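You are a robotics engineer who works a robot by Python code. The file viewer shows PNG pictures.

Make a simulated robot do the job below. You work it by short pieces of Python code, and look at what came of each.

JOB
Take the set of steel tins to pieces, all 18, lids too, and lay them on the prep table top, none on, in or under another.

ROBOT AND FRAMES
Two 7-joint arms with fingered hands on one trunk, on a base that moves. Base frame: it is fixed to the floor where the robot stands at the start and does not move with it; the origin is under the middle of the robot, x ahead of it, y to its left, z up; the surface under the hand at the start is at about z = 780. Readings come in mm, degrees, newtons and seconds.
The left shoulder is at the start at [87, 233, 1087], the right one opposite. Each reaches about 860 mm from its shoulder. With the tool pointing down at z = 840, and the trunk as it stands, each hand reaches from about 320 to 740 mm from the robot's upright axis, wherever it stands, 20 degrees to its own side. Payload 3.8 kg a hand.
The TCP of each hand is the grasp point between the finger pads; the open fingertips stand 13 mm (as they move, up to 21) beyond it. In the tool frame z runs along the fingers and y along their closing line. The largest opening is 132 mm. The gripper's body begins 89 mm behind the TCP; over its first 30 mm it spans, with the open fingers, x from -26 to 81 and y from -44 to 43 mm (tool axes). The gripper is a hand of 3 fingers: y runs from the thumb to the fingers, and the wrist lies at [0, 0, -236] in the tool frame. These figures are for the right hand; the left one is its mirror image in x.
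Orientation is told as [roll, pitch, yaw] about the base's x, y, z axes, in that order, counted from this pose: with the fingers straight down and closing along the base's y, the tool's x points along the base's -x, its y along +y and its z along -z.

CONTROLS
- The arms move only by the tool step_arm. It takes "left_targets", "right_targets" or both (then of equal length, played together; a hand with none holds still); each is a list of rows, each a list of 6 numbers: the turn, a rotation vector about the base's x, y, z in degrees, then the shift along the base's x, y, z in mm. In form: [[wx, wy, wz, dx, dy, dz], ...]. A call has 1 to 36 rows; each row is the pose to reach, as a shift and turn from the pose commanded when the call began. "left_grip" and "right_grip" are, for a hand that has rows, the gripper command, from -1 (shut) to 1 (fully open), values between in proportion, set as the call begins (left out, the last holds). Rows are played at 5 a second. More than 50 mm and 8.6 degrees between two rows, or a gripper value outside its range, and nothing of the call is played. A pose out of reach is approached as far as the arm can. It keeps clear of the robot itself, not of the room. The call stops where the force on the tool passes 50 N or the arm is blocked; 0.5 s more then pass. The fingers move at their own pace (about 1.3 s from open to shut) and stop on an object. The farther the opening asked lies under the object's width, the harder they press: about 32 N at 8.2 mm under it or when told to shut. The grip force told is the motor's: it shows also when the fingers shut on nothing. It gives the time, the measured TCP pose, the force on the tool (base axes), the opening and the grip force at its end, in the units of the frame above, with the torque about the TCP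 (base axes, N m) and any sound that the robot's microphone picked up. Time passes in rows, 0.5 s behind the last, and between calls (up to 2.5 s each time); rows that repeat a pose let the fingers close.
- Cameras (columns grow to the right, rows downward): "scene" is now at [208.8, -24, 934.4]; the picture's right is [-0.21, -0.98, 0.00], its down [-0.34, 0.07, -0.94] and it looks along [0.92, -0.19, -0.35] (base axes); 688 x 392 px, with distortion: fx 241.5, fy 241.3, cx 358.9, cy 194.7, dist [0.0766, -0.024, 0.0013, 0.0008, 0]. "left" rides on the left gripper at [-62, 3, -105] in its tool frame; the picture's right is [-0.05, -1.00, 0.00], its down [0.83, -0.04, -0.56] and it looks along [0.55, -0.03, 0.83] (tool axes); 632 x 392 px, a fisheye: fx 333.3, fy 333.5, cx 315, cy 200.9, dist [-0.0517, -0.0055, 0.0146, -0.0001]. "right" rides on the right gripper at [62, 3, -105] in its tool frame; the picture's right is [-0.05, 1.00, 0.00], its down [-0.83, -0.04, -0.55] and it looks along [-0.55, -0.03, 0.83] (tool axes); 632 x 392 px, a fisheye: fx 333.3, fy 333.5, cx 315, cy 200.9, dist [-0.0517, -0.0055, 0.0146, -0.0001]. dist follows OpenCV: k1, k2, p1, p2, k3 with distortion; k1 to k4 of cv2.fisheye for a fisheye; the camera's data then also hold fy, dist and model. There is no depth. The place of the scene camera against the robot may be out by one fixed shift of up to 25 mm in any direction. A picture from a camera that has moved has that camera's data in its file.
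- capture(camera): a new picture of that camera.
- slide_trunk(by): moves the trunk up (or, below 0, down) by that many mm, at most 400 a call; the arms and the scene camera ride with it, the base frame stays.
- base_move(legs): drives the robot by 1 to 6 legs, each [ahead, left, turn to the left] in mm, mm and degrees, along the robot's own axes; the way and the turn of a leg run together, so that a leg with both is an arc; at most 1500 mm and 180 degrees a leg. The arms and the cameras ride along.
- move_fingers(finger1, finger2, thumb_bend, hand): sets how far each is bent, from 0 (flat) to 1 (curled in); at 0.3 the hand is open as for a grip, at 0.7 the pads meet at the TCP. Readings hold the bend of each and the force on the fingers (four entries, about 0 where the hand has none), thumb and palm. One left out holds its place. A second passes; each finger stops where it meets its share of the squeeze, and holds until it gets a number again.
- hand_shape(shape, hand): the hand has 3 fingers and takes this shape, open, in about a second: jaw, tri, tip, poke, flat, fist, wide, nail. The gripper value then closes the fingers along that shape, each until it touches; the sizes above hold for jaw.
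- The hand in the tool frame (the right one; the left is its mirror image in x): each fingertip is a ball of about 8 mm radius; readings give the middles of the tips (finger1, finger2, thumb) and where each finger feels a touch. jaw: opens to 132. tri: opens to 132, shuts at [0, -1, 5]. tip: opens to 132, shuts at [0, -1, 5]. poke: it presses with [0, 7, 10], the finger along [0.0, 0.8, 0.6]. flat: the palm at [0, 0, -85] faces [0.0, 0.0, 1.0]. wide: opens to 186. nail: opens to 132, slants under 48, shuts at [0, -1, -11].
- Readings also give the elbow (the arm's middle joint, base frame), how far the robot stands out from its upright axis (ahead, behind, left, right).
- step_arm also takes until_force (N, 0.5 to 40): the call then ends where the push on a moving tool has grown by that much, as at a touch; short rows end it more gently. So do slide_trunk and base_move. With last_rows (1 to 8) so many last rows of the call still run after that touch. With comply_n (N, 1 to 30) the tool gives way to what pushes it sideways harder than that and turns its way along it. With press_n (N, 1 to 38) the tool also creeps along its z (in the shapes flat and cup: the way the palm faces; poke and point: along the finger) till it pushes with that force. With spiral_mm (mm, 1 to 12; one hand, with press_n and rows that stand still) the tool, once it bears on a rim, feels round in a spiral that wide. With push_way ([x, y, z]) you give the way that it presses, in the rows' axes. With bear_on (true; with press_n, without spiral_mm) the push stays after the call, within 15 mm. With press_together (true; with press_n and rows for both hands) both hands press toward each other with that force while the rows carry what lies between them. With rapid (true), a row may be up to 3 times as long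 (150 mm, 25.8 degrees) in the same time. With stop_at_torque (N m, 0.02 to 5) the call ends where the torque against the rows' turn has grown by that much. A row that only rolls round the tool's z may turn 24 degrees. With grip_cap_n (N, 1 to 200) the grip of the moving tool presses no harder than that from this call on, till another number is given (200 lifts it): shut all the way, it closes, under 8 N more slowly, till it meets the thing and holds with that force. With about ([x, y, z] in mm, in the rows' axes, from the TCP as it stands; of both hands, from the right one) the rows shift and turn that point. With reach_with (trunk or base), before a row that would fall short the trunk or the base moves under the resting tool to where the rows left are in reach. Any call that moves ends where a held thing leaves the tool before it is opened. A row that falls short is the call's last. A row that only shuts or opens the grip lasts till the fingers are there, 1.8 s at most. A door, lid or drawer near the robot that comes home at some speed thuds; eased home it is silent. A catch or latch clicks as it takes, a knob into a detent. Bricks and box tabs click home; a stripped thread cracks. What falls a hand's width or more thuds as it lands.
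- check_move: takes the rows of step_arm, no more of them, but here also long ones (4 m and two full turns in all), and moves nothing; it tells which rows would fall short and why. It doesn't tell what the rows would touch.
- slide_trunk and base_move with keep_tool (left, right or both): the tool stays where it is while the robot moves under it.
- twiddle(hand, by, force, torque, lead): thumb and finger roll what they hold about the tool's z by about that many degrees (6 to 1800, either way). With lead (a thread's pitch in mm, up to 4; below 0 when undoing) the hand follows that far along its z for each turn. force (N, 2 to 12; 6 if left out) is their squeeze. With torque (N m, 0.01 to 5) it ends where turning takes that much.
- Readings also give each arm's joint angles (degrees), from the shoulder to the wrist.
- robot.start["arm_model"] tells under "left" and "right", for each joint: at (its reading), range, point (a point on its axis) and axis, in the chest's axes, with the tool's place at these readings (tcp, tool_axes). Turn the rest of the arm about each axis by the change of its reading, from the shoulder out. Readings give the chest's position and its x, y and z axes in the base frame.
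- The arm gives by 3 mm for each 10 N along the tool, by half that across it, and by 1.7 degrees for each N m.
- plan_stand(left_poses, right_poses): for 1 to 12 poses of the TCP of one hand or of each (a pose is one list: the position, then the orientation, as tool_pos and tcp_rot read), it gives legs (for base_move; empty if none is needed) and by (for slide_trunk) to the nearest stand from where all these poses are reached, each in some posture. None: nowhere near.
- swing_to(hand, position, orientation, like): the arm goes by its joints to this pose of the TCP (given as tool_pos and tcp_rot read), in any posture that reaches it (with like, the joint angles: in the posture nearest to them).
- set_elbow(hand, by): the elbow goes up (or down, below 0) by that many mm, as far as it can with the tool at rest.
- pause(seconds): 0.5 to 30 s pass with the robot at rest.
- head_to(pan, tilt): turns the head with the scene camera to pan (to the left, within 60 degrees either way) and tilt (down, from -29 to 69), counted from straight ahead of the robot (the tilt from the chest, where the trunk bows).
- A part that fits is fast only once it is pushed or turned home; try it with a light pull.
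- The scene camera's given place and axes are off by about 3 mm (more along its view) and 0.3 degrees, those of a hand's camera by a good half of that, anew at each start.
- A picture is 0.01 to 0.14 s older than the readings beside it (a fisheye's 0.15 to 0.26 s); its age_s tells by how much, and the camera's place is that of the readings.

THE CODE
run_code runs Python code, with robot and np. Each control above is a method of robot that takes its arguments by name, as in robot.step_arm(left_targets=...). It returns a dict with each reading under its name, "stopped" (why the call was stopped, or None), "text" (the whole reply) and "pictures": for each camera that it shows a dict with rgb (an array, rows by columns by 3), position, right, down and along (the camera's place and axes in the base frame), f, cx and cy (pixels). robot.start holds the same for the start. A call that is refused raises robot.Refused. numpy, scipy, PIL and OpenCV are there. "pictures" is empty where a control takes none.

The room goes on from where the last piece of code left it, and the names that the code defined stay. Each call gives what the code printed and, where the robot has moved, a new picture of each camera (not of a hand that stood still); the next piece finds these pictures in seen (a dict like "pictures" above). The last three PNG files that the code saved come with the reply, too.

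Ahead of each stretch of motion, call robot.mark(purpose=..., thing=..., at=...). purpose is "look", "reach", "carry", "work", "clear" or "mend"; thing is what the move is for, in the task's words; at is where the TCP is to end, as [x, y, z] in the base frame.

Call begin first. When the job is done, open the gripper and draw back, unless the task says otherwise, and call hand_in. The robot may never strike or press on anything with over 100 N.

Request:
begin()

```text
The code runs in /workdir/runs/start0.
clock: 0.0
left_tool_pos: [524.1, 184.6, 1108.7]
left_tcp_rot: [0.1, 0.0, 0.0]
left_contact_force: [-0.9, 0.6, 0.4]
left_moment: [-0.01, 0.02, 0.02]
left_gripper_width: 132.0
left_grasp_force: 0.1
left_shape: jaw
left_bend: [0.3, 0.3, 0.3]
left_finger forces: [0.1, 0.0, 0.1, 0.0, 0.0, 0.0]
left_fingertips: [[-10.9, 74.1, 5.2], [12.6, 73.9, 5.2], [-0.2, -75.3, 4.1]]
left_joint angles: [131.3, 62.6, -64.8, 81.2, -71.7, 115.2, -35.8]
left_elbow: [346.0, 383.7, 1207.7]
right_tool_pos: [493.3, -252.7, 1073.9]
right_tcp_rot: [0.0, -0.1, 0.0]
right_contact_force: [-0.3, 1.0, -0.4]
right_moment: [-0.03, 0.0, 0.01]
right_gripper_width: 131.8
right_grasp_force: 0.0
right_shape: jaw
right_bend: [0.3, 0.3, 0.3]
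right_finger forces: [0.1, 0.0, 0.0, 0.0, 0.1, 0.1]
right_fingertips: [[12.3, 74.4, 4.6], [-12.0, 74.6, 5.0], [-0.2, -75.2, 4.0]]
right_joint angles: [120.1, 75.0, -56.1, 94.8, -72.0, 115.2, 143.5]
right_elbow: [310.0, -448.1, 1174.1]
trunk travel left (down, up): [-375.0, 107.0]
robot x, y, heading: [0.5, -3.5, 0.1]
stands out: [611.0, 280.0, 456.0, 522.0]
chest position: [40.5, 0.3, 1074.5]
chest axes: [[0.8929, 0.0, -0.4503], [0.0, 1.0, 0.0], [0.4503, 0.0, 0.8929]]
head pan, tilt: [-11.9, 20.4]
at 0 s; pictures: scene, right, left
```

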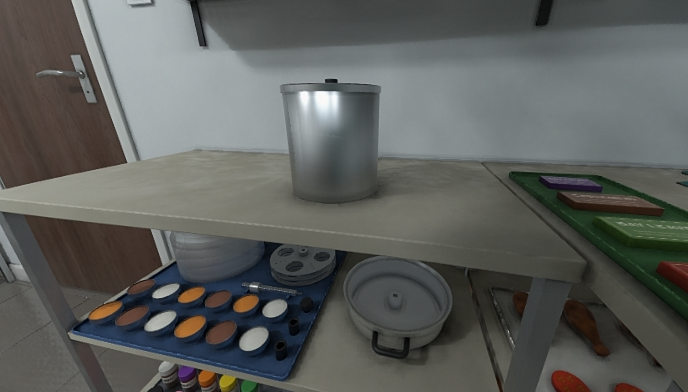

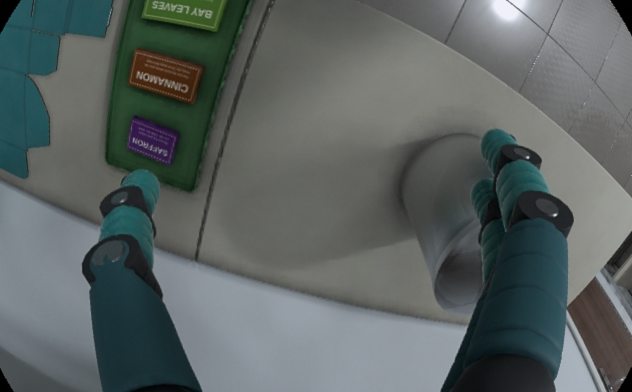

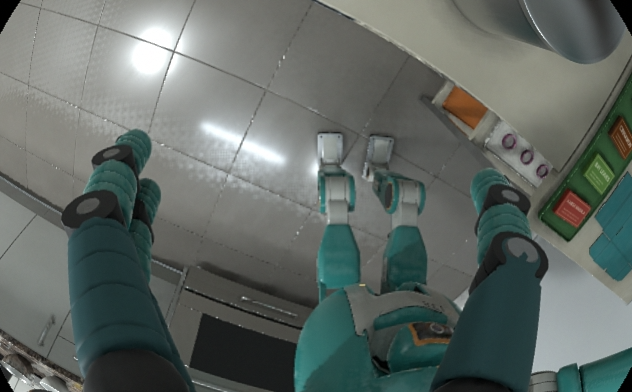

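```python
import numpy as np, cv2, json
from PIL import Image
s=robot.start
for k,v in s.items():
    if k=='pictures':
        for c,p in v.items():
            print(c,{kk:(vv if kk!='rgb' else vv.shape) for kk,vv in p.items()})
    else: print(k,v)
for c,p in s['pictures'].items():
    im=Image.fromarray(p['rgb']); im=im.resize((im.width*2,im.height*2),Image.LANCZOS); im.save(f'start_{c}.png')
```

```text
stopped None
text clock: 0.0
left_tool_pos: [524.1, 184.6, 1108.7]
left_tcp_rot: [0.1, 0.0, 0.0]
left_contact_force: [-0.9, 0.6, 0.4]
left_moment: [-0.01, 0.02, 0.02]
left_gripper_width: 132.0
left_grasp_force: 0.1
left_shape: jaw
left_bend: [0.3, 0.3, 0.3]
left_finger forces: [0.1, 0.0, 0.1, 0.0, 0.0, 0.0]
left_fingertips: [[-10.9, 74.1, 5.2], [12.6, 73.9, 5.2], [-0.2, -75.3, 4.1]]
left_joint angles: [131.3, 62.6, -64.8, 81.2, -71.7, 115.2, -35.8]
left_elbow: [346.0, 383.7, 1207.7]
right_tool_pos: [493.3, -252.7, 1073.9]
right_tcp_rot: [0.0, -0.1, 0.0]
right_contact_force: [-0.3, 1.0, -0.4]
right_moment: [-0.03, 0.0, 0.01]
right_gripper_width: 131.8
right_grasp_force: 0.0
right_shape: jaw
right_bend: [0.3, 0.3, 0.3]
right_finger forces: [0.1, 0.0, 0.0, 0.0, 0.1, 0.1]
right_fingertips: [[12.3, 74.4, 4.6], [-12.0, 74.6, 5.0], [-0.2, -75.2, 4.0]]
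right_joint angles: [120.1, 75.0, -56.1, 94.8, -72.0, 115.2, 143.5]
right_elbow: [310.0, -448.1, 1174.1]
trunk travel left (down, up): [-375.0, 107.0]
robot x, y, heading: [0.5, -3.5, 0.1]
stands out: [611.0, 280.0, 456.0, 522.0]
chest position: [40.5, 0.3, 1074.5]
chest axes: [[0.8929, 0.0, -0.4503], [0.0, 1.0, 0.0], [0.4503, 0.0, 0.8929]]
head pan, tilt: [-11.9, 20.4]
clock 0.0
left_tool_pos [524.1, 184.6, 1108.7]
left_tcp_rot [0.1, 0.0, 0.0]
left_contact_force [-0.9, 0.6, 0.4]
left_moment [-0.01, 0.02, 0.02]
left_gripper_width 132.0
left_grasp_force 0.1
left_shape jaw
left_bend [0.3, 0.3, 0.3]
left_finger forces [0.1, 0.0, 0.1, 0.0, 0.0, 0.0]
left_fingertips [[-10.9, 74.1, 5.2], [12.6, 73.9, 5.2], [-0.2, -75.3, 4.1]]
left_joint angles [131.3, 62.6, -64.8, 81.2, -71.7, 115.2, -35.8]
left_elbow [346.0, 383.7, 1207.7]
right_tool_pos [493.3, -252.7, 1073.9]
right_tcp_rot [0.0, -0.1, 0.0]
right_contact_force [-0.3, 1.0, -0.4]
right_moment [-0.03, 0.0, 0.01]
right_gripper_width 131.8
right_grasp_force 0.0
right_shape jaw
right_bend [0.3, 0.3, 0.3]
right_finger forces [0.1, 0.0, 0.0, 0.0, 0.1, 0.1]
right_fingertips [[12.3, 74.4, 4.6], [-12.0, 74.6, 5.0], [-0.2, -75.2, 4.0]]
right_joint angles [120.1, 75.0, -56.1, 94.8, -72.0, 115.2, 143.5]
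right_elbow [310.0, -448.1, 1174.1]
trunk travel left (down, up) [-375.0, 107.0]
robot x, y, heading [0.5, -3.5, 0.1]
stands out [611.0, 280.0, 456.0, 522.0]
chest position [40.5, 0.3, 1074.5]
chest axes [[0.8929, 0.0, -0.4503], [0.0, 1.0, 0.0], [0.4503, 0.0, 0.8929]]
head pan, tilt [-11.9, 20.4]
scene {'position': array([208.8, -24. , 934.4]), 'right': array([-0.2066, -0.9784,  0.    ]), 'down': array([-0.3416,  0.0721, -0.9371]), 'along': array([ 0.9169, -0.1936, -0.3491]), 'f': 241.5, 'cx': 358.9, 'cy': 194.7, 'fy': 241.3, 'dist': array([ 0.0766, -0.024 ,  0.0013,  0.0008,  0.    ]), 'model': 'radial', 'age_s': 0.036, 'rgb': (392, 688, 3)}
right {'position': array([ 429. , -249.2, 1179.8]), 'right': array([5.220e-02, 9.987e-01, 2.000e-04]), 'down': array([ 0.829 , -0.0436,  0.5575]), 'along': array([ 0.5567, -0.029 , -0.8302]), 'f': 333.3, 'cx': 315.0, 'cy': 200.9, 'fy': 333.5, 'dist': array([-0.0517, -0.0055,  0.0146, -0.0001]), 'model': 'fisheye', 'age_s': 0.252, 'rgb': (392, 632, 3)}
left {'position': array([ 584.5,  187.8, 1213.9]), 'right': array([ 5.240e-02, -9.986e-01,  5.000e-04]), 'down': array([-0.8302, -0.0433,  0.5557]), 'along': array([-0.555 , -0.0296, -0.8313]), 'f': 333.3, 'cx': 315.0, 'cy': 200.9, 'fy': 333.5, 'dist': array([-0.0517, -0.0055,  0.0146, -0.0001]), 'model': 'fisheye', 'age_s': 0.211, 'rgb': (392, 632, 3)}
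arm_model {'left': {'at': [131.31, 62.63, -64.8, 81.19, -71.69, 115.16, -35.8], 'range': [[-66.0, 170.0], [-23.0, 147.0], [-147.0, 147.0], [2.0, 144.0], [-164.0, 164.0], [-115.0, 115.0], [-172.0, 172.0]], 'point': [[20.0, 173.9, 0.0], [35.3, 232.9, 32.4], [86.3, 285.5, 95.5], [211.2, 383.8, 258.4], [252.5, 333.6, 334.0], [309.5, 185.1, 459.2], [334.3, 185.1, 410.0]], 'axis': [[0.0, -0.9553, -0.2955], [-0.6601, -0.222, 0.7176], [-0.527, -0.5439, -0.653], [0.8252, -0.1437, -0.5463], [-0.2816, 0.7337, -0.6184], [0.7241, 0.5854, 0.3648], [-0.4502, 0.0004, 0.893]], 'slides': [False, False, False, False, False, False, False], 'tcp': [415.9, 185.0, 248.1], 'tool_axes': [[-0.893, -0.0005, -0.4502], [-0.0003, 1.0, -0.0006], [0.4502, -0.0004, -0.893]]}, 'right': {'at': [120.14, 75.0, -56.12, 94.78, -72.01, 115.16, 143.5], 'range': [[-66.0, 170.0], [-23.0, 147.0], [-147.0, 147.0], [2.0, 144.0], [-164.0, 164.0], [-115.0, 115.0], [-172.0, 172.0]], 'point': [[20.0, -173.9, 0.0], [37.6, -233.9, 29.3], [82.2, -304.4, 78.2], [195.9, -449.3, 212.0], [237.7, -399.8, 287.8], [296.0, -252.5, 413.8], [320.9, -252.5, 364.7]], 'axis': [[0.0, -0.9553, 0.2955], [0.5021, -0.2556, -0.8262], [0.4607, -0.7295, 0.5056], [-0.8248, -0.1415, 0.5474], [0.2883, 0.7277, 0.6224], [-0.7174, 0.5946, -0.363], [0.4515, 0.0001, -0.8923]], 'slides': [False, False, False, False, False, False, False], 'tcp': [402.8, -252.5, 202.9], 'tool_axes': [[-0.8923, -0.0002, -0.4515], [-0.0002, 1.0, 0.0], [0.4515, 0.0001, -0.8923]]}}
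at 0 s; pictures: start_scene.png, start_right.png, start_left.png
```

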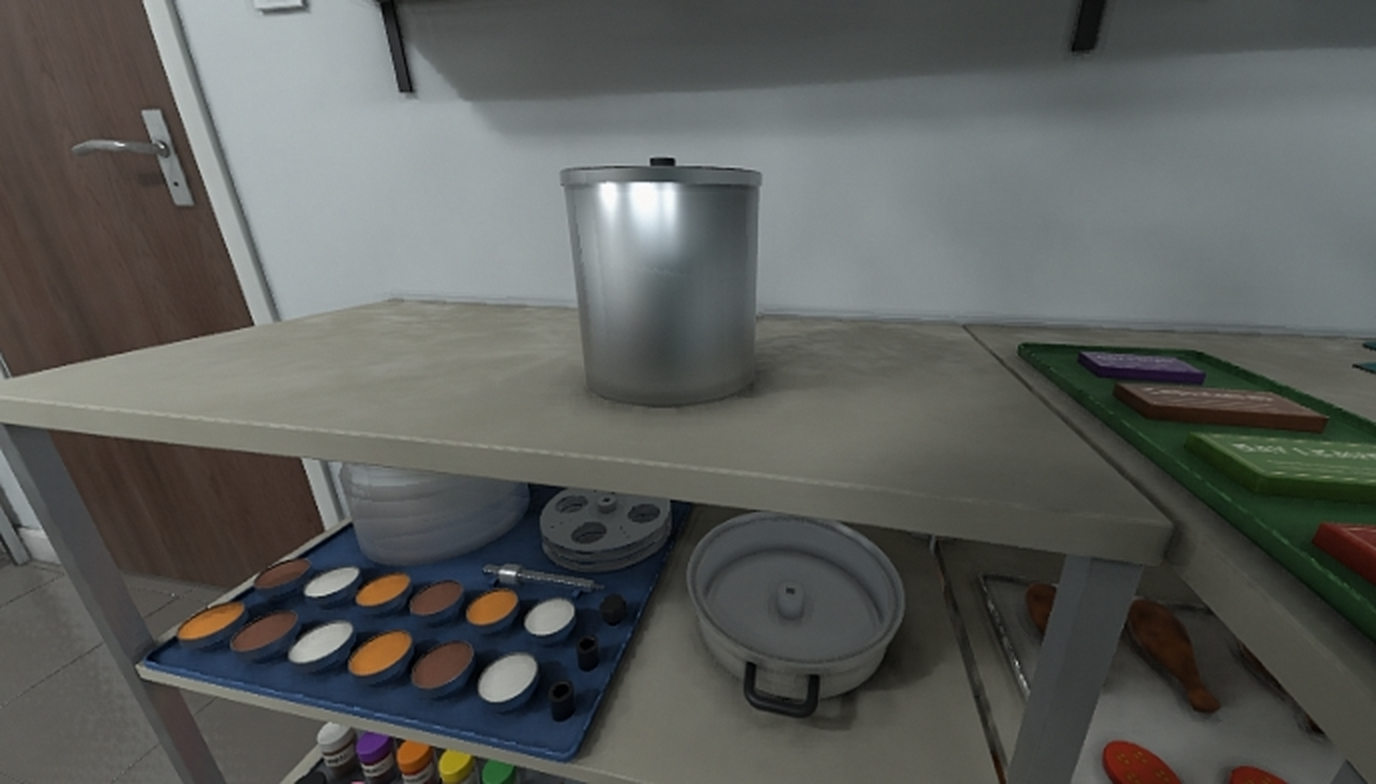

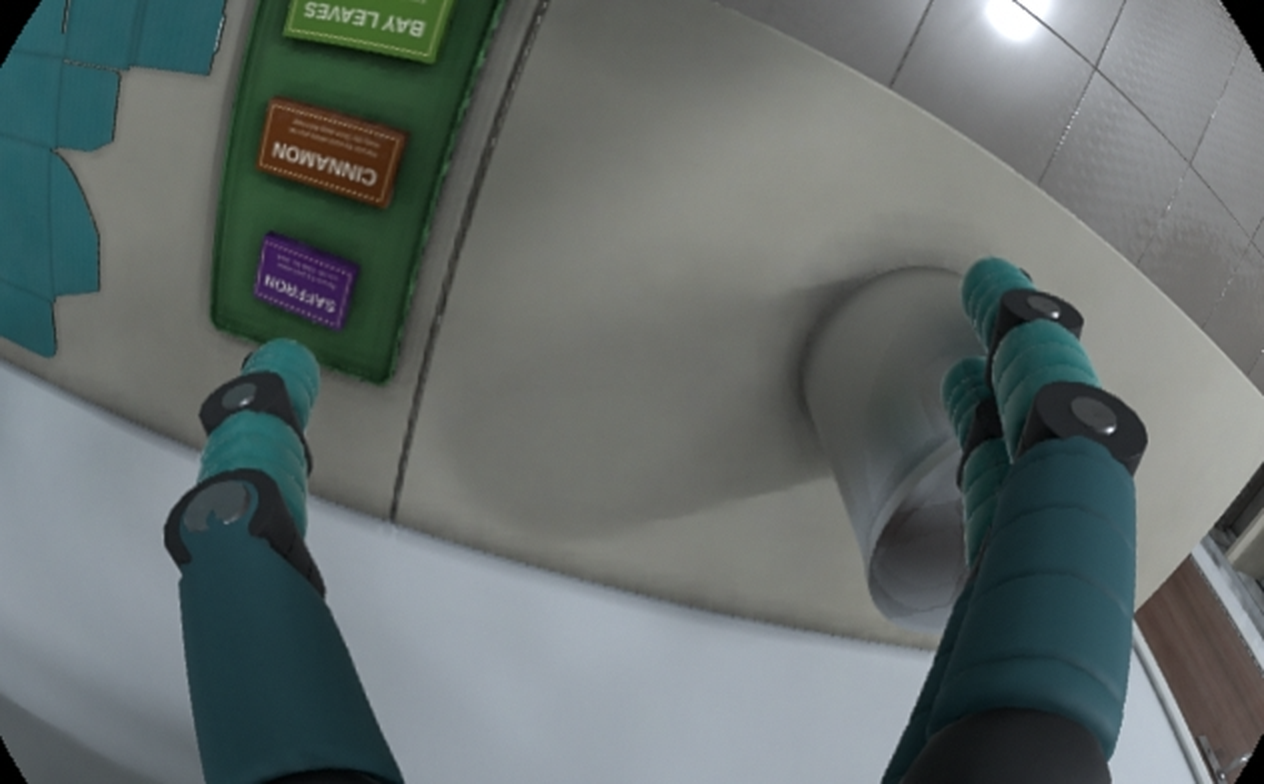

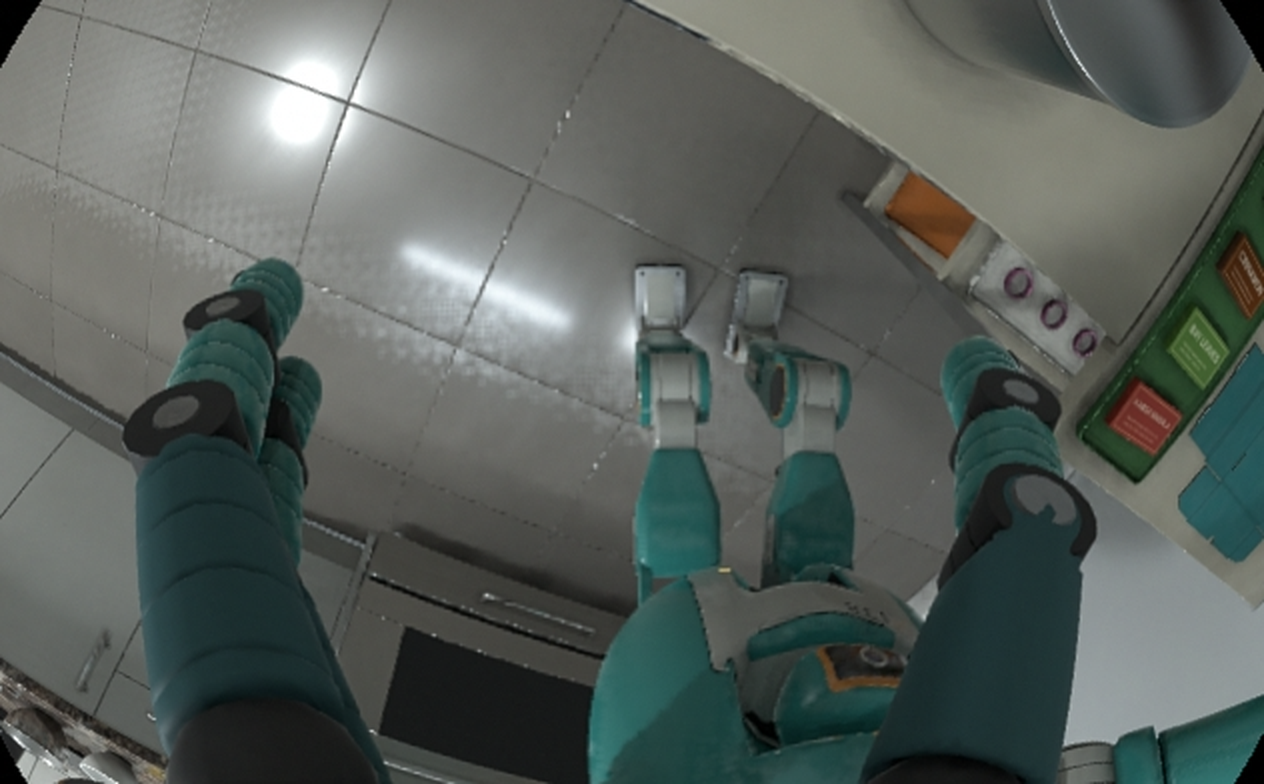

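```python
import numpy as np, cv2
from scipy.spatial.transform import Rotation as Rot
from scipy.optimize import least_squares
np.set_printoptions(precision=1,suppress=True,linewidth=150)
def Kof(p): return np.array([[p['f'],0,p['cx']],[0,p['fy'],p['cy']],[0,0,1.]])
def Rof(p): return np.array([p['right'],p['down'],p['along']],float)
def rays(p,uv):
    uv=np.array(uv,float).reshape(-1,1,2)
    if p['model']=='fisheye':
        x=(uv[:,0,0]-p['cx'])/p['f']; y=(uv[:,0,1]-p['cy'])/p['fy']
        td=np.hypot(x,y); th=td.copy(); k=p['dist']
        for _ in range(20):
            f=th*(1+k[0]*th**2+k[1]*th**4+k[2]*th**6+k[3]*th**8)-td
            df=1+3*k[0]*th**2+5*k[1]*th**4+7*k[2]*th**6+9*k[3]*th**8
            th-=f/df
        s_=np.sin(th)/np.maximum(td,1e-9)
        d=np.c_[x*s_,y*s_,np.cos(th)]
    else:
        n=cv2.undistortPointsIter(uv,Kof(p),np.array(p['dist']),None,None,(cv2.TERM_CRITERIA_COUNT|cv2.TERM_CRITERIA_EPS,100,1e-9)).reshape(-1,2)
        d=np.c_[n,np.ones(len(n))]; d/=np.linalg.norm(d,axis=1)[:,None]
    return d@Rof(p)
def proj(p,X):
    X=np.array(X,float).reshape(-1,3); c=(X-p['position'])@Rof(p).T
    if p['model']=='fisheye':
        r=np.hypot(c[:,0],c[:,1]); th=np.arctan2(r,c[:,2]); k=p['dist']
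        td=th*(1+k[0]*th**2+k[1]*th**4+k[2]*th**6+k[3]*th**8)
        s_=td/np.maximum(r,1e-9)
        return np.c_[p['cx']+p['f']*c[:,0]*s_,p['cy']+p['fy']*c[:,1]*s_]
    x=c[:,0]/c[:,2]; y=c[:,1]/c[:,2]; k=p['dist']; r2=x*x+y*y
    g=1+k[0]*r2+k[1]*r2*r2+k[4]*r2**3
    xd=x*g+2*k[2]*x*y+k[3]*(r2+2*x*x); yd=y*g+k[2]*(r2+2*y*y)+2*k[3]*x*y
    return np.c_[p['cx']+p['f']*xd,p['cy']+p['fy']*yd]
def onz(p,uv,z):
    d=rays(p,uv); t=(z-p['position'][2])/d[:,2]
    return p['position']+d*t[:,None]
def crop(p,x0,y0,x1,y1,sc,name,grid=20,gamma=1.0,pts=None):
    im=p['rgb'][y0:y1,x0:x1]
    im=(255*(im/255.)**gamma).astype(np.uint8)
    im=cv2.resize(im,None,fx=sc,fy=sc,interpolation=cv2.INTER_CUBIC)
    if grid:
        for x in range((x0//grid+1)*grid,x1,grid):
            X=int((x-x0+.5)*sc); cv2.line(im,(X,0),(X,8),(255,255,0),1); cv2.putText(im,str(x),(X-12,20),0,0.4,(255,255,0),1)
        for y in range((y0//grid+1)*grid,y1,grid):
            Y=int((y-y0+.5)*sc); cv2.line(im,(0,Y),(8,Y),(255,255,0),1); cv2.putText(im,str(y),(10,Y+4),0,0.4,(255,255,0),1)
    if pts is not None:
        for u,v in pts:
            if np.isfinite(u) and np.isfinite(v) and abs(u)<5000 and abs(v)<5000:
                cv2.circle(im,(int((u-x0+.5)*sc),int((v-y0+.5)*sc)),1,(255,0,0),-1)
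    Image.fromarray(im).save(name); return im
P0=s['pictures']
sc=P0['scene']
print('scene')
for nm,uv in dict(frontright=(586,262),backright=(482,162),backleft=(194,150),frontedge0=(0,198),fe2=(300,229),leftedge=(2,189),tinbotL=(293,192),tinbotR=(378,188),tinbotF=(333,203)).items():
    print(nm,onz(sc,[uv],780))
r=P0['right']
print('right')
for nm,uv in dict(backright=(197,261),seam=(273,1),front1=(357,1),front2=(520,93),front3=(630,198),left=(571,304),back=(460,323),back2=(300,292),tb1=(402,188),tb2=(460,133),tb3=(420,148)).items():
    print(nm,onz(r,[uv],780))
l=P0['left']
print('left')
for nm,uv in dict(f1=(315,1),f2=(440,75),corner=(559,173),r=(630,58)).items():
    print(nm,onz(l,[uv],780))
crop(sc,260,60,400,220,7,'a.png')
```

```text
scene
frontright [[ 374.8 -295.5  780. ]]
backright [[ 800.5 -500.8  780. ]]
backleft [[1166.4  356.   780. ]]
frontedge0 [[726.9 486.4 780. ]]
fe2 [[503.5  -6.7 780. ]]
leftedge [[784.5 533.2 780. ]]
tinbotL [[654.3   8.5 780. ]]
tinbotR [[ 643.7 -154.4  780. ]]
tinbotF [[584.3 -58.9 780. ]]
right
backright [[ 813.9 -478.3  780. ]]
seam [[ 417.1 -297.   780. ]]
front1 [[ 422.1 -200.2  780. ]]
front2 [[528.6  36.4 780. ]]
front3 [[726.9 458.4 780. ]]
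left [[1088.   446.1  780. ]]
back [[1054.3   54.1  780. ]]
back2 [[ 896.8 -301.2  780. ]]
tb1 [[ 681.2 -136.3  780. ]]
tb2 [[594.7 -57.1 780. ]]
tb3 [[ 617.7 -115.4  780. ]]
left
f1 [[594.  188.1 780. ]]
f2 [[511.5  11.7 780. ]]
corner [[ 381.7 -282.6  780. ]]
r [[ 648.6 -402.9  780. ]]
at 0 s; pictures: a.png
```

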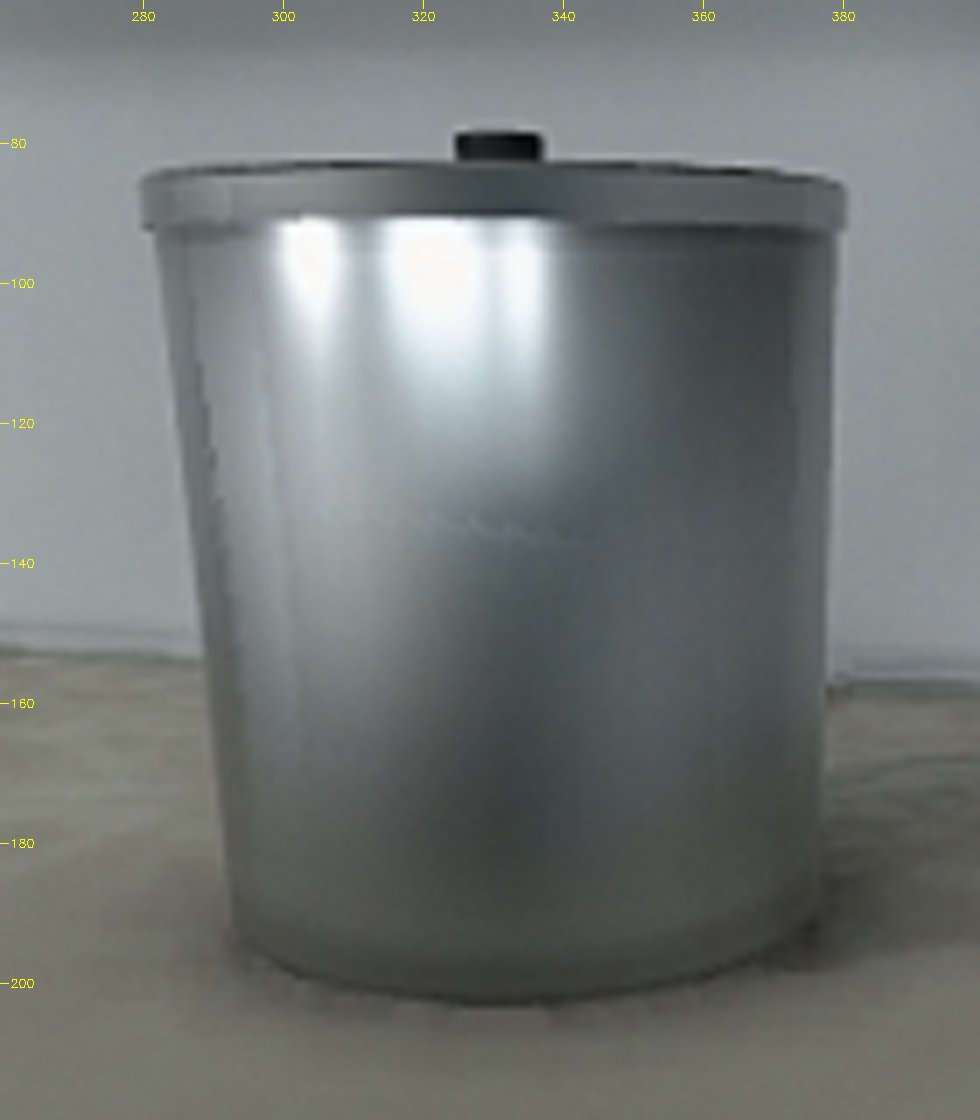

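```python
robot.mark(purpose="look",thing="wall shelf above the prep table",at=[493,-253,1074])
r=robot.head_to(pan=-12,tilt=-10)
print(r['text'])
p=robot.capture(camera='scene')
print(p.keys())
up=p['pictures']['scene']
print({k:v for k,v in up.items() if k!='rgb'})
crop(up,0,0,688,392,2,'a.png',grid=50)
```

```text
clock: 1.2
left_tool_pos: [524.1, 184.6, 1108.7]
left_tcp_rot: [0.1, 0.0, 0.0]
left_contact_force: [0.2, 0.6, -0.6]
left_moment: [0.04, 0.0, -0.02]
left_gripper_width: 132.0
left_grasp_force: 0.0
left_shape: jaw
left_bend: [0.3, 0.3, 0.3]
left_finger forces: [0.0, 0.0, 0.0, 0.0, 0.0, 0.1]
left_fingertips: [[-10.9, 74.1, 5.2], [12.6, 73.9, 5.2], [-0.2, -75.3, 4.1]]
left_joint angles: [131.3, 62.6, -64.8, 81.2, -71.7, 115.2, -35.8]
left_elbow: [346.0, 383.7, 1207.7]
right_tool_pos: [493.3, -252.7, 1073.9]
right_tcp_rot: [0.0, -0.1, 0.0]
right_contact_force: [-0.6, -0.2, -0.3]
right_moment: [0.02, 0.02, -0.04]
right_gripper_width: 131.8
right_grasp_force: 0.1
right_shape: jaw
right_bend: [0.3, 0.3, 0.3]
right_finger forces: [0.1, 0.0, 0.0, 0.0, 0.1, 0.1]
right_fingertips: [[12.3, 74.4, 4.6], [-12.0, 74.6, 5.0], [-0.2, -75.2, 4.0]]
right_joint angles: [120.1, 75.0, -56.1, 94.8, -72.0, 115.2, 143.5]
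right_elbow: [310.0, -448.1, 1174.1]
trunk travel left (down, up): [-375.0, 107.0]
robot x, y, heading: [0.5, -3.5, 0.1]
stands out: [611.0, 280.0, 456.0, 522.0]
chest position: [40.5, 0.3, 1074.5]
chest axes: [[0.8929, 0.0, -0.4503], [0.0, 1.0, 0.0], [0.4503, 0.0, 0.8929]]
head pan, tilt: [-11.9, 0.1]
cut short: leg 1
dict_keys(['stopped', 'text', 'taken', 'pictures'])
{'position': array([207.3, -23.7, 976. ]), 'right': array([-0.2, -1. ,  0. ]), 'down': array([-0.,  0., -1.]), 'along': array([ 1. , -0.2, -0. ]), 'f': 241.5, 'cx': 358.9, 'cy': 194.7, 'fy': 241.3, 'dist': array([ 0.1, -0. ,  0. ,  0. ,  0. ]), 'model': 'radial', 'age_s': 0.045}
at 1 s; pictures: scene, a.png
```

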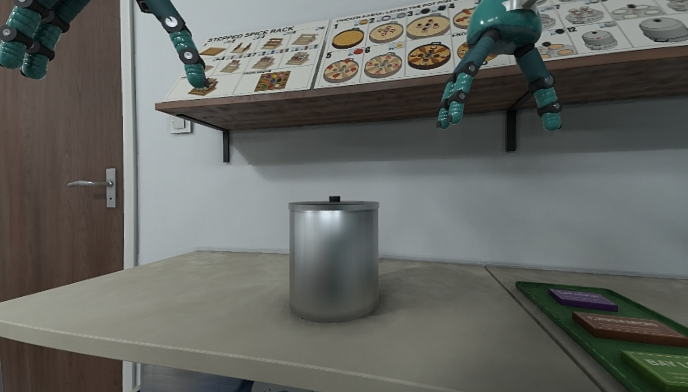

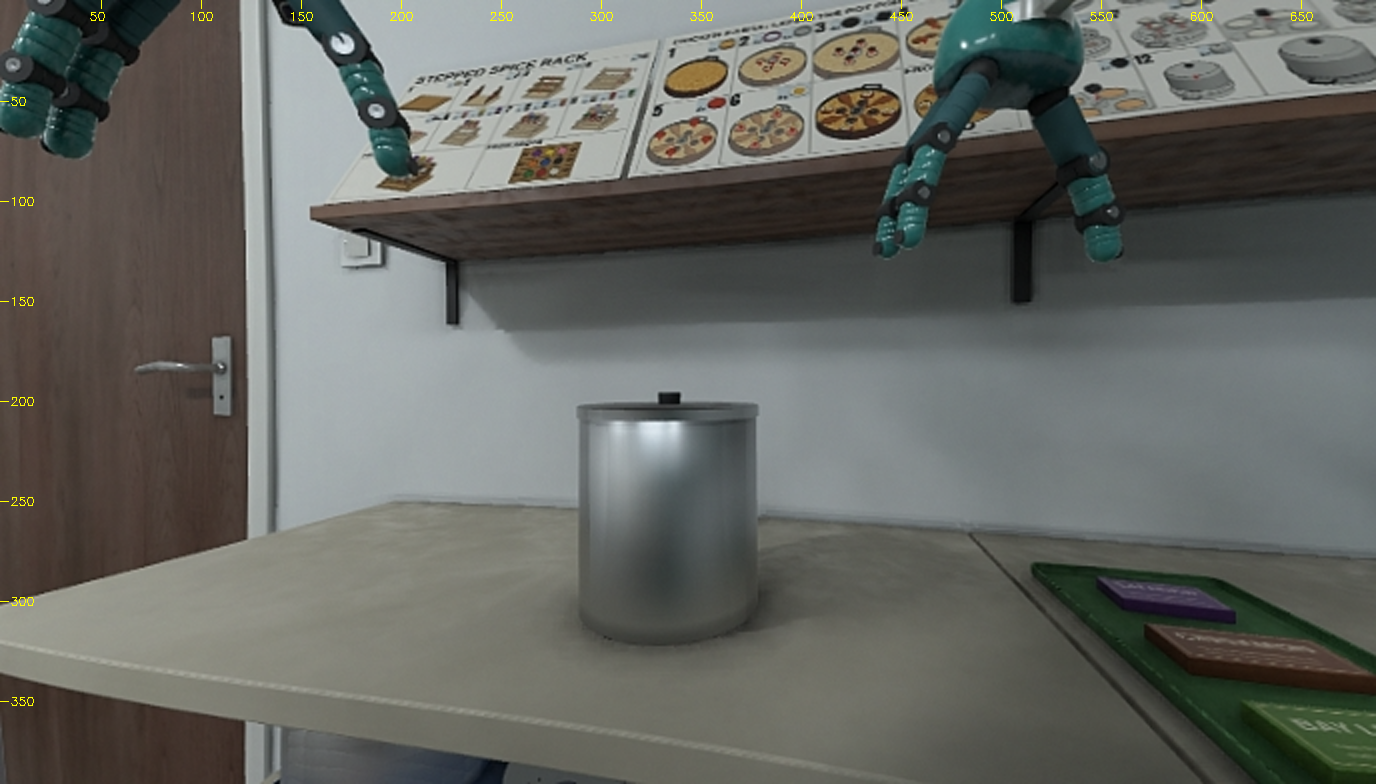

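```python
np.set_printoptions(precision=2,suppress=True,linewidth=150)
R0=np.diag([-1.,1,-1])
def Rtool(rpy): return Rot.from_euler('xyz',rpy,degrees=True).as_matrix()@R0
def tips(r,h): return np.array(r[h+'_tool_pos'])+np.array(r[h+'_fingertips'])@Rtool(r[h+'_tcp_rot']).T
T=np.r_[tips(r,'left'),tips(r,'right')]
print(T); print(proj(up,T))
crop(up,420,60,580,140,7,'a.png',grid=10,pts=proj(up,T))
crop(up,0,20,220,100,6,'b.png',grid=10,pts=proj(up,T))
O=np.array([381,-283.]); a=np.radians(65); U=np.array([np.cos(a),np.sin(a)]); V=np.array([np.sin(a),-np.cos(a)])
def uvz(X):
    X=np.array(X,float).reshape(-1,3); return np.c_[(X[:,:2]-O)@U,(X[:,:2]-O)@V,X[:,2]]
def onv(p,uv,v):
    d=rays(p,uv); t=(v-(p['position'][:2]-O)@V)/(d[:,:2]@V); return p['position']+d*t[:,None]
q=uvz(onv(up,[(229,130),(400,117),(600,103),(226,162),(510,151),(197,251),(486,266)],480)); print(q)
print(uvz(onz(up,[(156,110),(400,83),(600,63)],q[1,2])))
print(uvz(onz(up,[(197,251),(486,266),(0,303),(0,322),(200,354),(430,390),(610,388)],780)))
print(proj(P0['right'],tips(s,'right')),proj(P0['left'],tips(s,'left')))
```

```text
[[ 535.    258.71 1103.63]
 [ 511.5   258.51 1103.63]
 [ 524.3   109.31 1104.47]
 [ 481.01 -178.3  1069.28]
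 [ 505.31 -178.1  1068.92]
 [ 493.51 -327.9  1069.9 ]]
[[ 24.97  70.93]
 [  1.35  60.28]
 [185.24  80.44]
 [436.35 118.17]
 [426.54 124.2 ]
 [533.09 125.97]]
[[ 807.18  480.   1204.  ]
 [ 207.48  480.   1210.27]
 [-275.45  480.   1202.31]
 [ 820.78  480.   1091.3 ]
 [ -84.63  480.   1093.61]
 [ 939.14  480.    770.34]
 [ -26.    480.    777.55]]
[[ 867.24  285.28 1210.27]
 [ 194.31  255.19 1210.27]
 [-152.85  272.32 1210.27]]
[[902.62 444.92 780.  ]
 [-23.69 470.77 780.  ]
 [900.04  33.74 780.  ]
 [789.56 -12.03 780.  ]
 [421.95  -9.3  780.  ]
 [149.37  -5.4  780.  ]
 [-27.11  43.9  780.  ]]
[[495.21 147.93]
 [484.26 197.16]
 [142.07 190.87]] [[133.25 143.33]
 [144.16 192.33]
 [490.63 183.52]]
at 1 s; pictures: a.png, b.png
```

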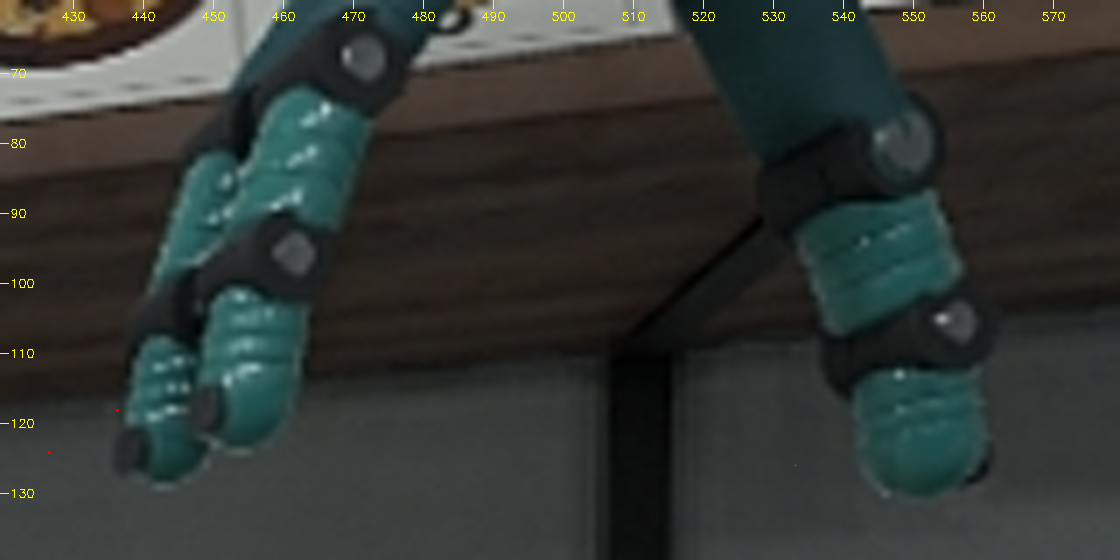

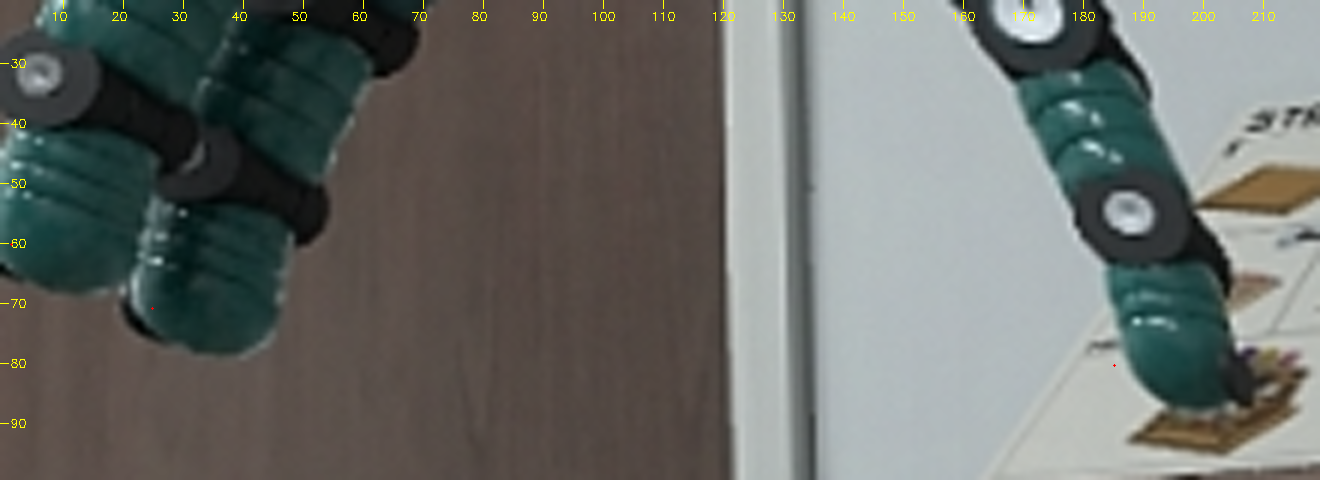

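```python
obs=np.array([(34.5,68.5),(11,58),(195.5,78.5),(454,116.5),(443.3,123),(550.5,122.7)])
def shifted(p,d):
    q=dict(p); q['position']=np.array(p['position'])+d; return q
f=least_squares(lambda d:(proj(shifted(up,d),T)-obs).ravel(),np.zeros(3)); print(f.x,f.fun)
SH=f.x.copy()
ups=shifted(up,SH); scs=shifted(sc,SH)
print(uvz(onv(ups,[(229,130),(400,117),(600,103),(226,162),(510,151),(197,251),(486,266)],480)))
print(uvz(onz(ups,[(156,110),(400,83),(600,63)],1205)))
print(uvz(onz(ups,[(197,251),(486,266),(0,303),(0,322),(200,354),(430,390),(610,388)],780)))
print(uvz(onz(scs,[(586,262),(482,162),(194,150),(0,198),(300,229),(2,189)],780)))
print(uvz(onz(P0['right'],[(197,261),(273,1),(357,1),(520,93),(630,198),(571,304),(460,323),(300,292)],780)))
print(uvz(onz(P0['left'],[(315,1),(440,75),(559,173),(630,58)],780)))
crop(up,270,185,400,330,7,'a.png',grid=10)
crop(P0['left'],430,0,632,200,5,'b.png',grid=10)
crop(P0['right'],380,110,530,330,5,'c.png',grid=10)
```

```text
[ 9.98 16.36  0.49] [-0.33 -0.38 -0.88 -1.31  2.53  0.01 -0.54  0.16 -1.23 -0.03  0.23  2.04]
[[ 824.38  480.   1203.83]
 [ 226.39  480.   1210.09]
 [-255.16  480.   1202.15]
 [ 837.94  480.   1091.46]
 [ -64.88  480.   1093.76]
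 [ 955.96  480.    771.41]
 [  -6.42  480.    778.6 ]]
[[ 868.95  273.84 1205.  ]
 [ 212.55  244.5  1205.  ]
 [-126.08  261.21 1205.  ]]
[[923.5  448.81 780.  ]
 [ -5.1  474.73 780.  ]
 [920.91  36.61 780.  ]
 [810.16  -9.26 780.  ]
 [441.64  -6.52 780.  ]
 [168.39  -2.62 780.  ]
 [ -8.53  46.81 780.  ]]
[[  4.53   2.66 780.  ]
 [ -1.63 476.71 780.  ]
 [932.47 446.11 780.  ]
 [864.71  -8.7  780.  ]
 [321.63  -2.83 780.  ]
 [931.61  23.77 780.  ]]
[[  6.   474.89 780.  ]
 [  2.51  38.63 780.  ]
 [ 92.45   2.28 780.  ]
 [351.87  -1.25 780.  ]
 [818.08   0.17 780.  ]
 [959.57 332.65 780.  ]
 [590.04 467.72 780.  ]
 [201.46 475.14 780.  ]]
[[516.95  -6.03 780.  ]
 [322.22  -6.22 780.  ]
 [  0.7    0.44 780.  ]
 [  4.47 293.23 780.  ]]
at 1 s; pictures: a.png, b.png, c.png
```

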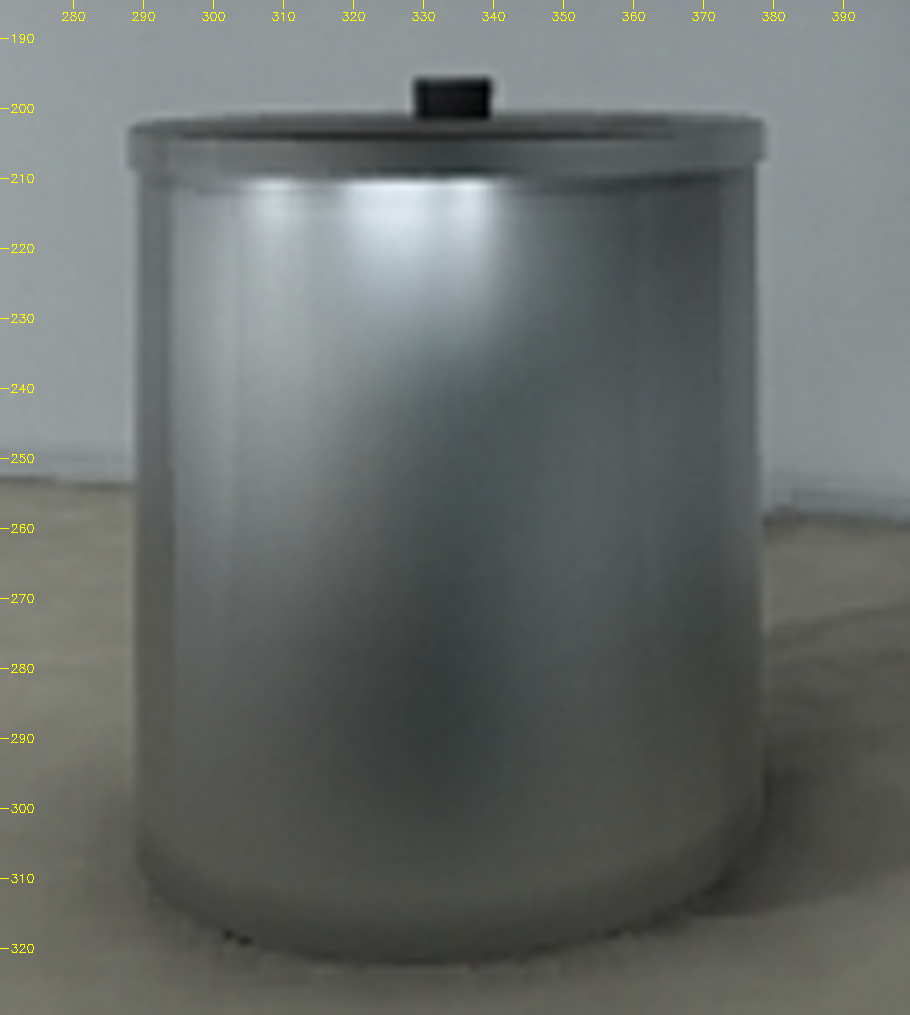

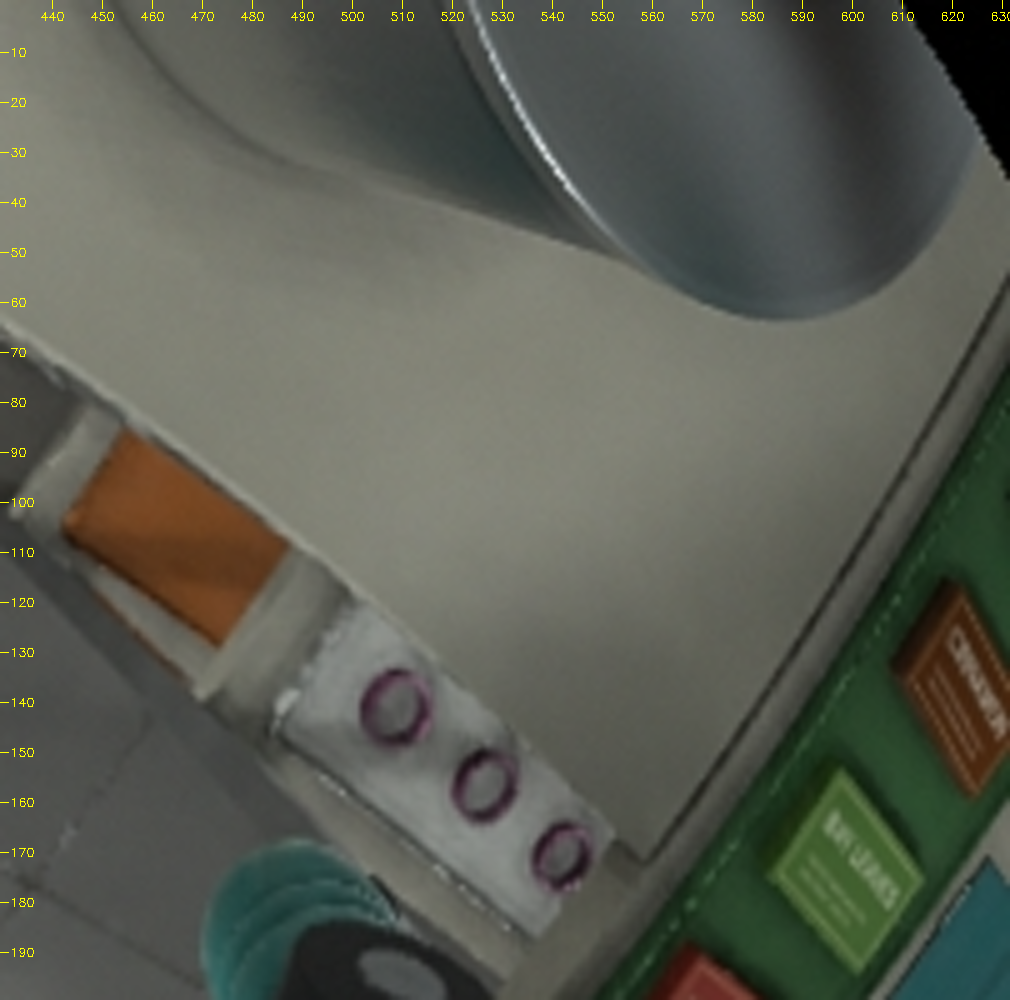

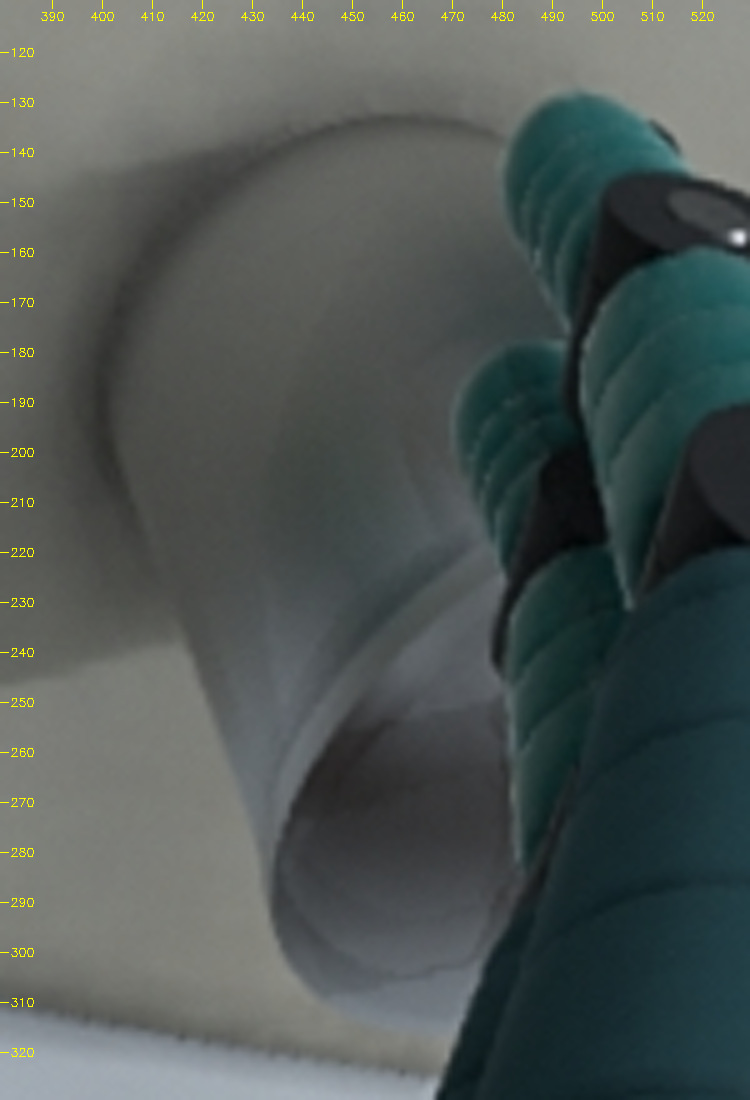

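```python
def circ(c,r,z,n=360):
    t=np.linspace(0,2*np.pi,n,endpoint=False); return np.c_[c[0]+r*np.cos(t),c[1]+r*np.sin(t),np.full(n,z)]
def dcurve(p,X,pts):
    q=proj(p,X); pts=np.array(pts,float); A=q; B=np.roll(q,-1,0); AB=B-A
    t=np.clip(((pts[:,None]-A)*AB).sum(2)/np.maximum((AB**2).sum(1),1e-12),0,1)
    D=pts[:,None]-(A+t[...,None]*AB); d=np.linalg.norm(D,axis=2); i=d.argmin(1)
    k=np.arange(len(pts)); sg=np.sign(AB[i,0]*D[k,i,1]-AB[i,1]*D[k,i,0]); return d[k,i]*sg
def dsil(p,c,r,pts):
    d=rays(p,pts)[:,:2]; d/=np.linalg.norm(d,axis=1)[:,None]; w=np.array(c)-p['position'][:2]
    return (np.abs(d[:,0]*w[1]-d[:,1]*w[0])-r)*p['f']/np.linalg.norm(w)
L0,Rr=P0['left'],P0['right']
def res(x):
    c=x[:2]; r,rl,zt,z0=x[2:]
    return np.r_[dsil(ups,c,r,[(289,220),(288.7,290),(377.3,215),(378.5,280)]),dsil(ups,c,rl,[(287.8,205),(378.8,205)]),
      dsil(scs,c,r,[(282,95),(289,155),(379,95),(377.3,158)]),dsil(scs,c,rl,[(279.5,88),(380.5,89)]),
      dcurve(ups,circ(c,r-1,z0),[(330,322),(310,320.5),(355,319)]),dcurve(scs,circ(c,r-1,z0),[(333,203),(310,200.5),(360,200)]),
      dcurve(Rr,circ(c,r-1,z0),[(460,132.7),(420,151),(403,180)]),dsil(Rr,c,r,[(418,240),(428,265)]),
      dcurve(Rr,circ(c,rl,zt),[(436,298),(450,312)]),
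      dcurve(L0,circ(c,rl,zt),[(586,63.6),(610,53),(570,60),(622,35)]),dsil(L0,c,r,[(520,42),(545,49)]),dcurve(L0,circ(c,r-1,z0),[(460,11),(480,28)]),
      dcurve(ups,circ(c,rl,zt),[(333,204.6)]),dcurve(scs,circ(c,rl,zt),[(333,84)])]
f=least_squares(res,[672,-58,82,84,958,780]); print(f.x,f.fun, uvz([[*f.x[:2],0]]))
c1=f.x[:2]
d=rays(ups,[(334.3,195.7),(328.7,198),(339.8,198),(333,210)]); 
D=np.linalg.norm(c1-ups['position'][:2]); print(ups['position']+d*(D/np.linalg.norm(d[:,:2],axis=1))[:,None])
d=rays(scs,[(330.7,78.3),(324.5,80),(337,80)]); 
D=np.linalg.norm(c1-scs['position'][:2]); print(scs['position']+d*(D/np.linalg.norm(d[:,:2],axis=1))[:,None])
def W(u,v,z): return np.r_[O+U*u+V*v,z]
print(robot.plan_stand(right_poses=[list(W(325,170,z))+[0,0,-25] for z in (850,970,1130)]))
import inspect
print([m for m in dir(robot) if not m.startswith('_')])
```

```text
[672.34 -55.74  81.83  83.97 960.53 781.97] [-0.45 -0.77 -0.4   0.59 -0.46 -0.06 -0.06 -0.33 -0.49 -0.32  0.18 -0.45 -0.21 -0.07  0.57  0.45 -0.16  0.96 -1.32 -1.42  0.1   0.65 -0.92  0.38
  1.54 -0.06 -0.33 -0.18 -0.76  1.92  0.07 -0.02  0.34 -0.06  0.2 ] [[329.09 168.     0.  ]]
[[672.31 -56.05 973.83]
 [673.3  -45.65 969.52]
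 [671.09 -66.3  969.48]
 [672.56 -53.65 946.9 ]]
[[672.42 -55.01 974.5 ]
 [673.38 -44.62 971.81]
 [671.22 -65.37 972.1 ]]
{'stopped': None, 'text': 'legs: [[225.0, 75.0, 0.0]]\nby: 0.0', 'legs': [[225.0, 75.0, 0.0]], 'by': 0.0, 'pictures': {}}
['Refused', 'start']
at 1 s; pictures: scene
```

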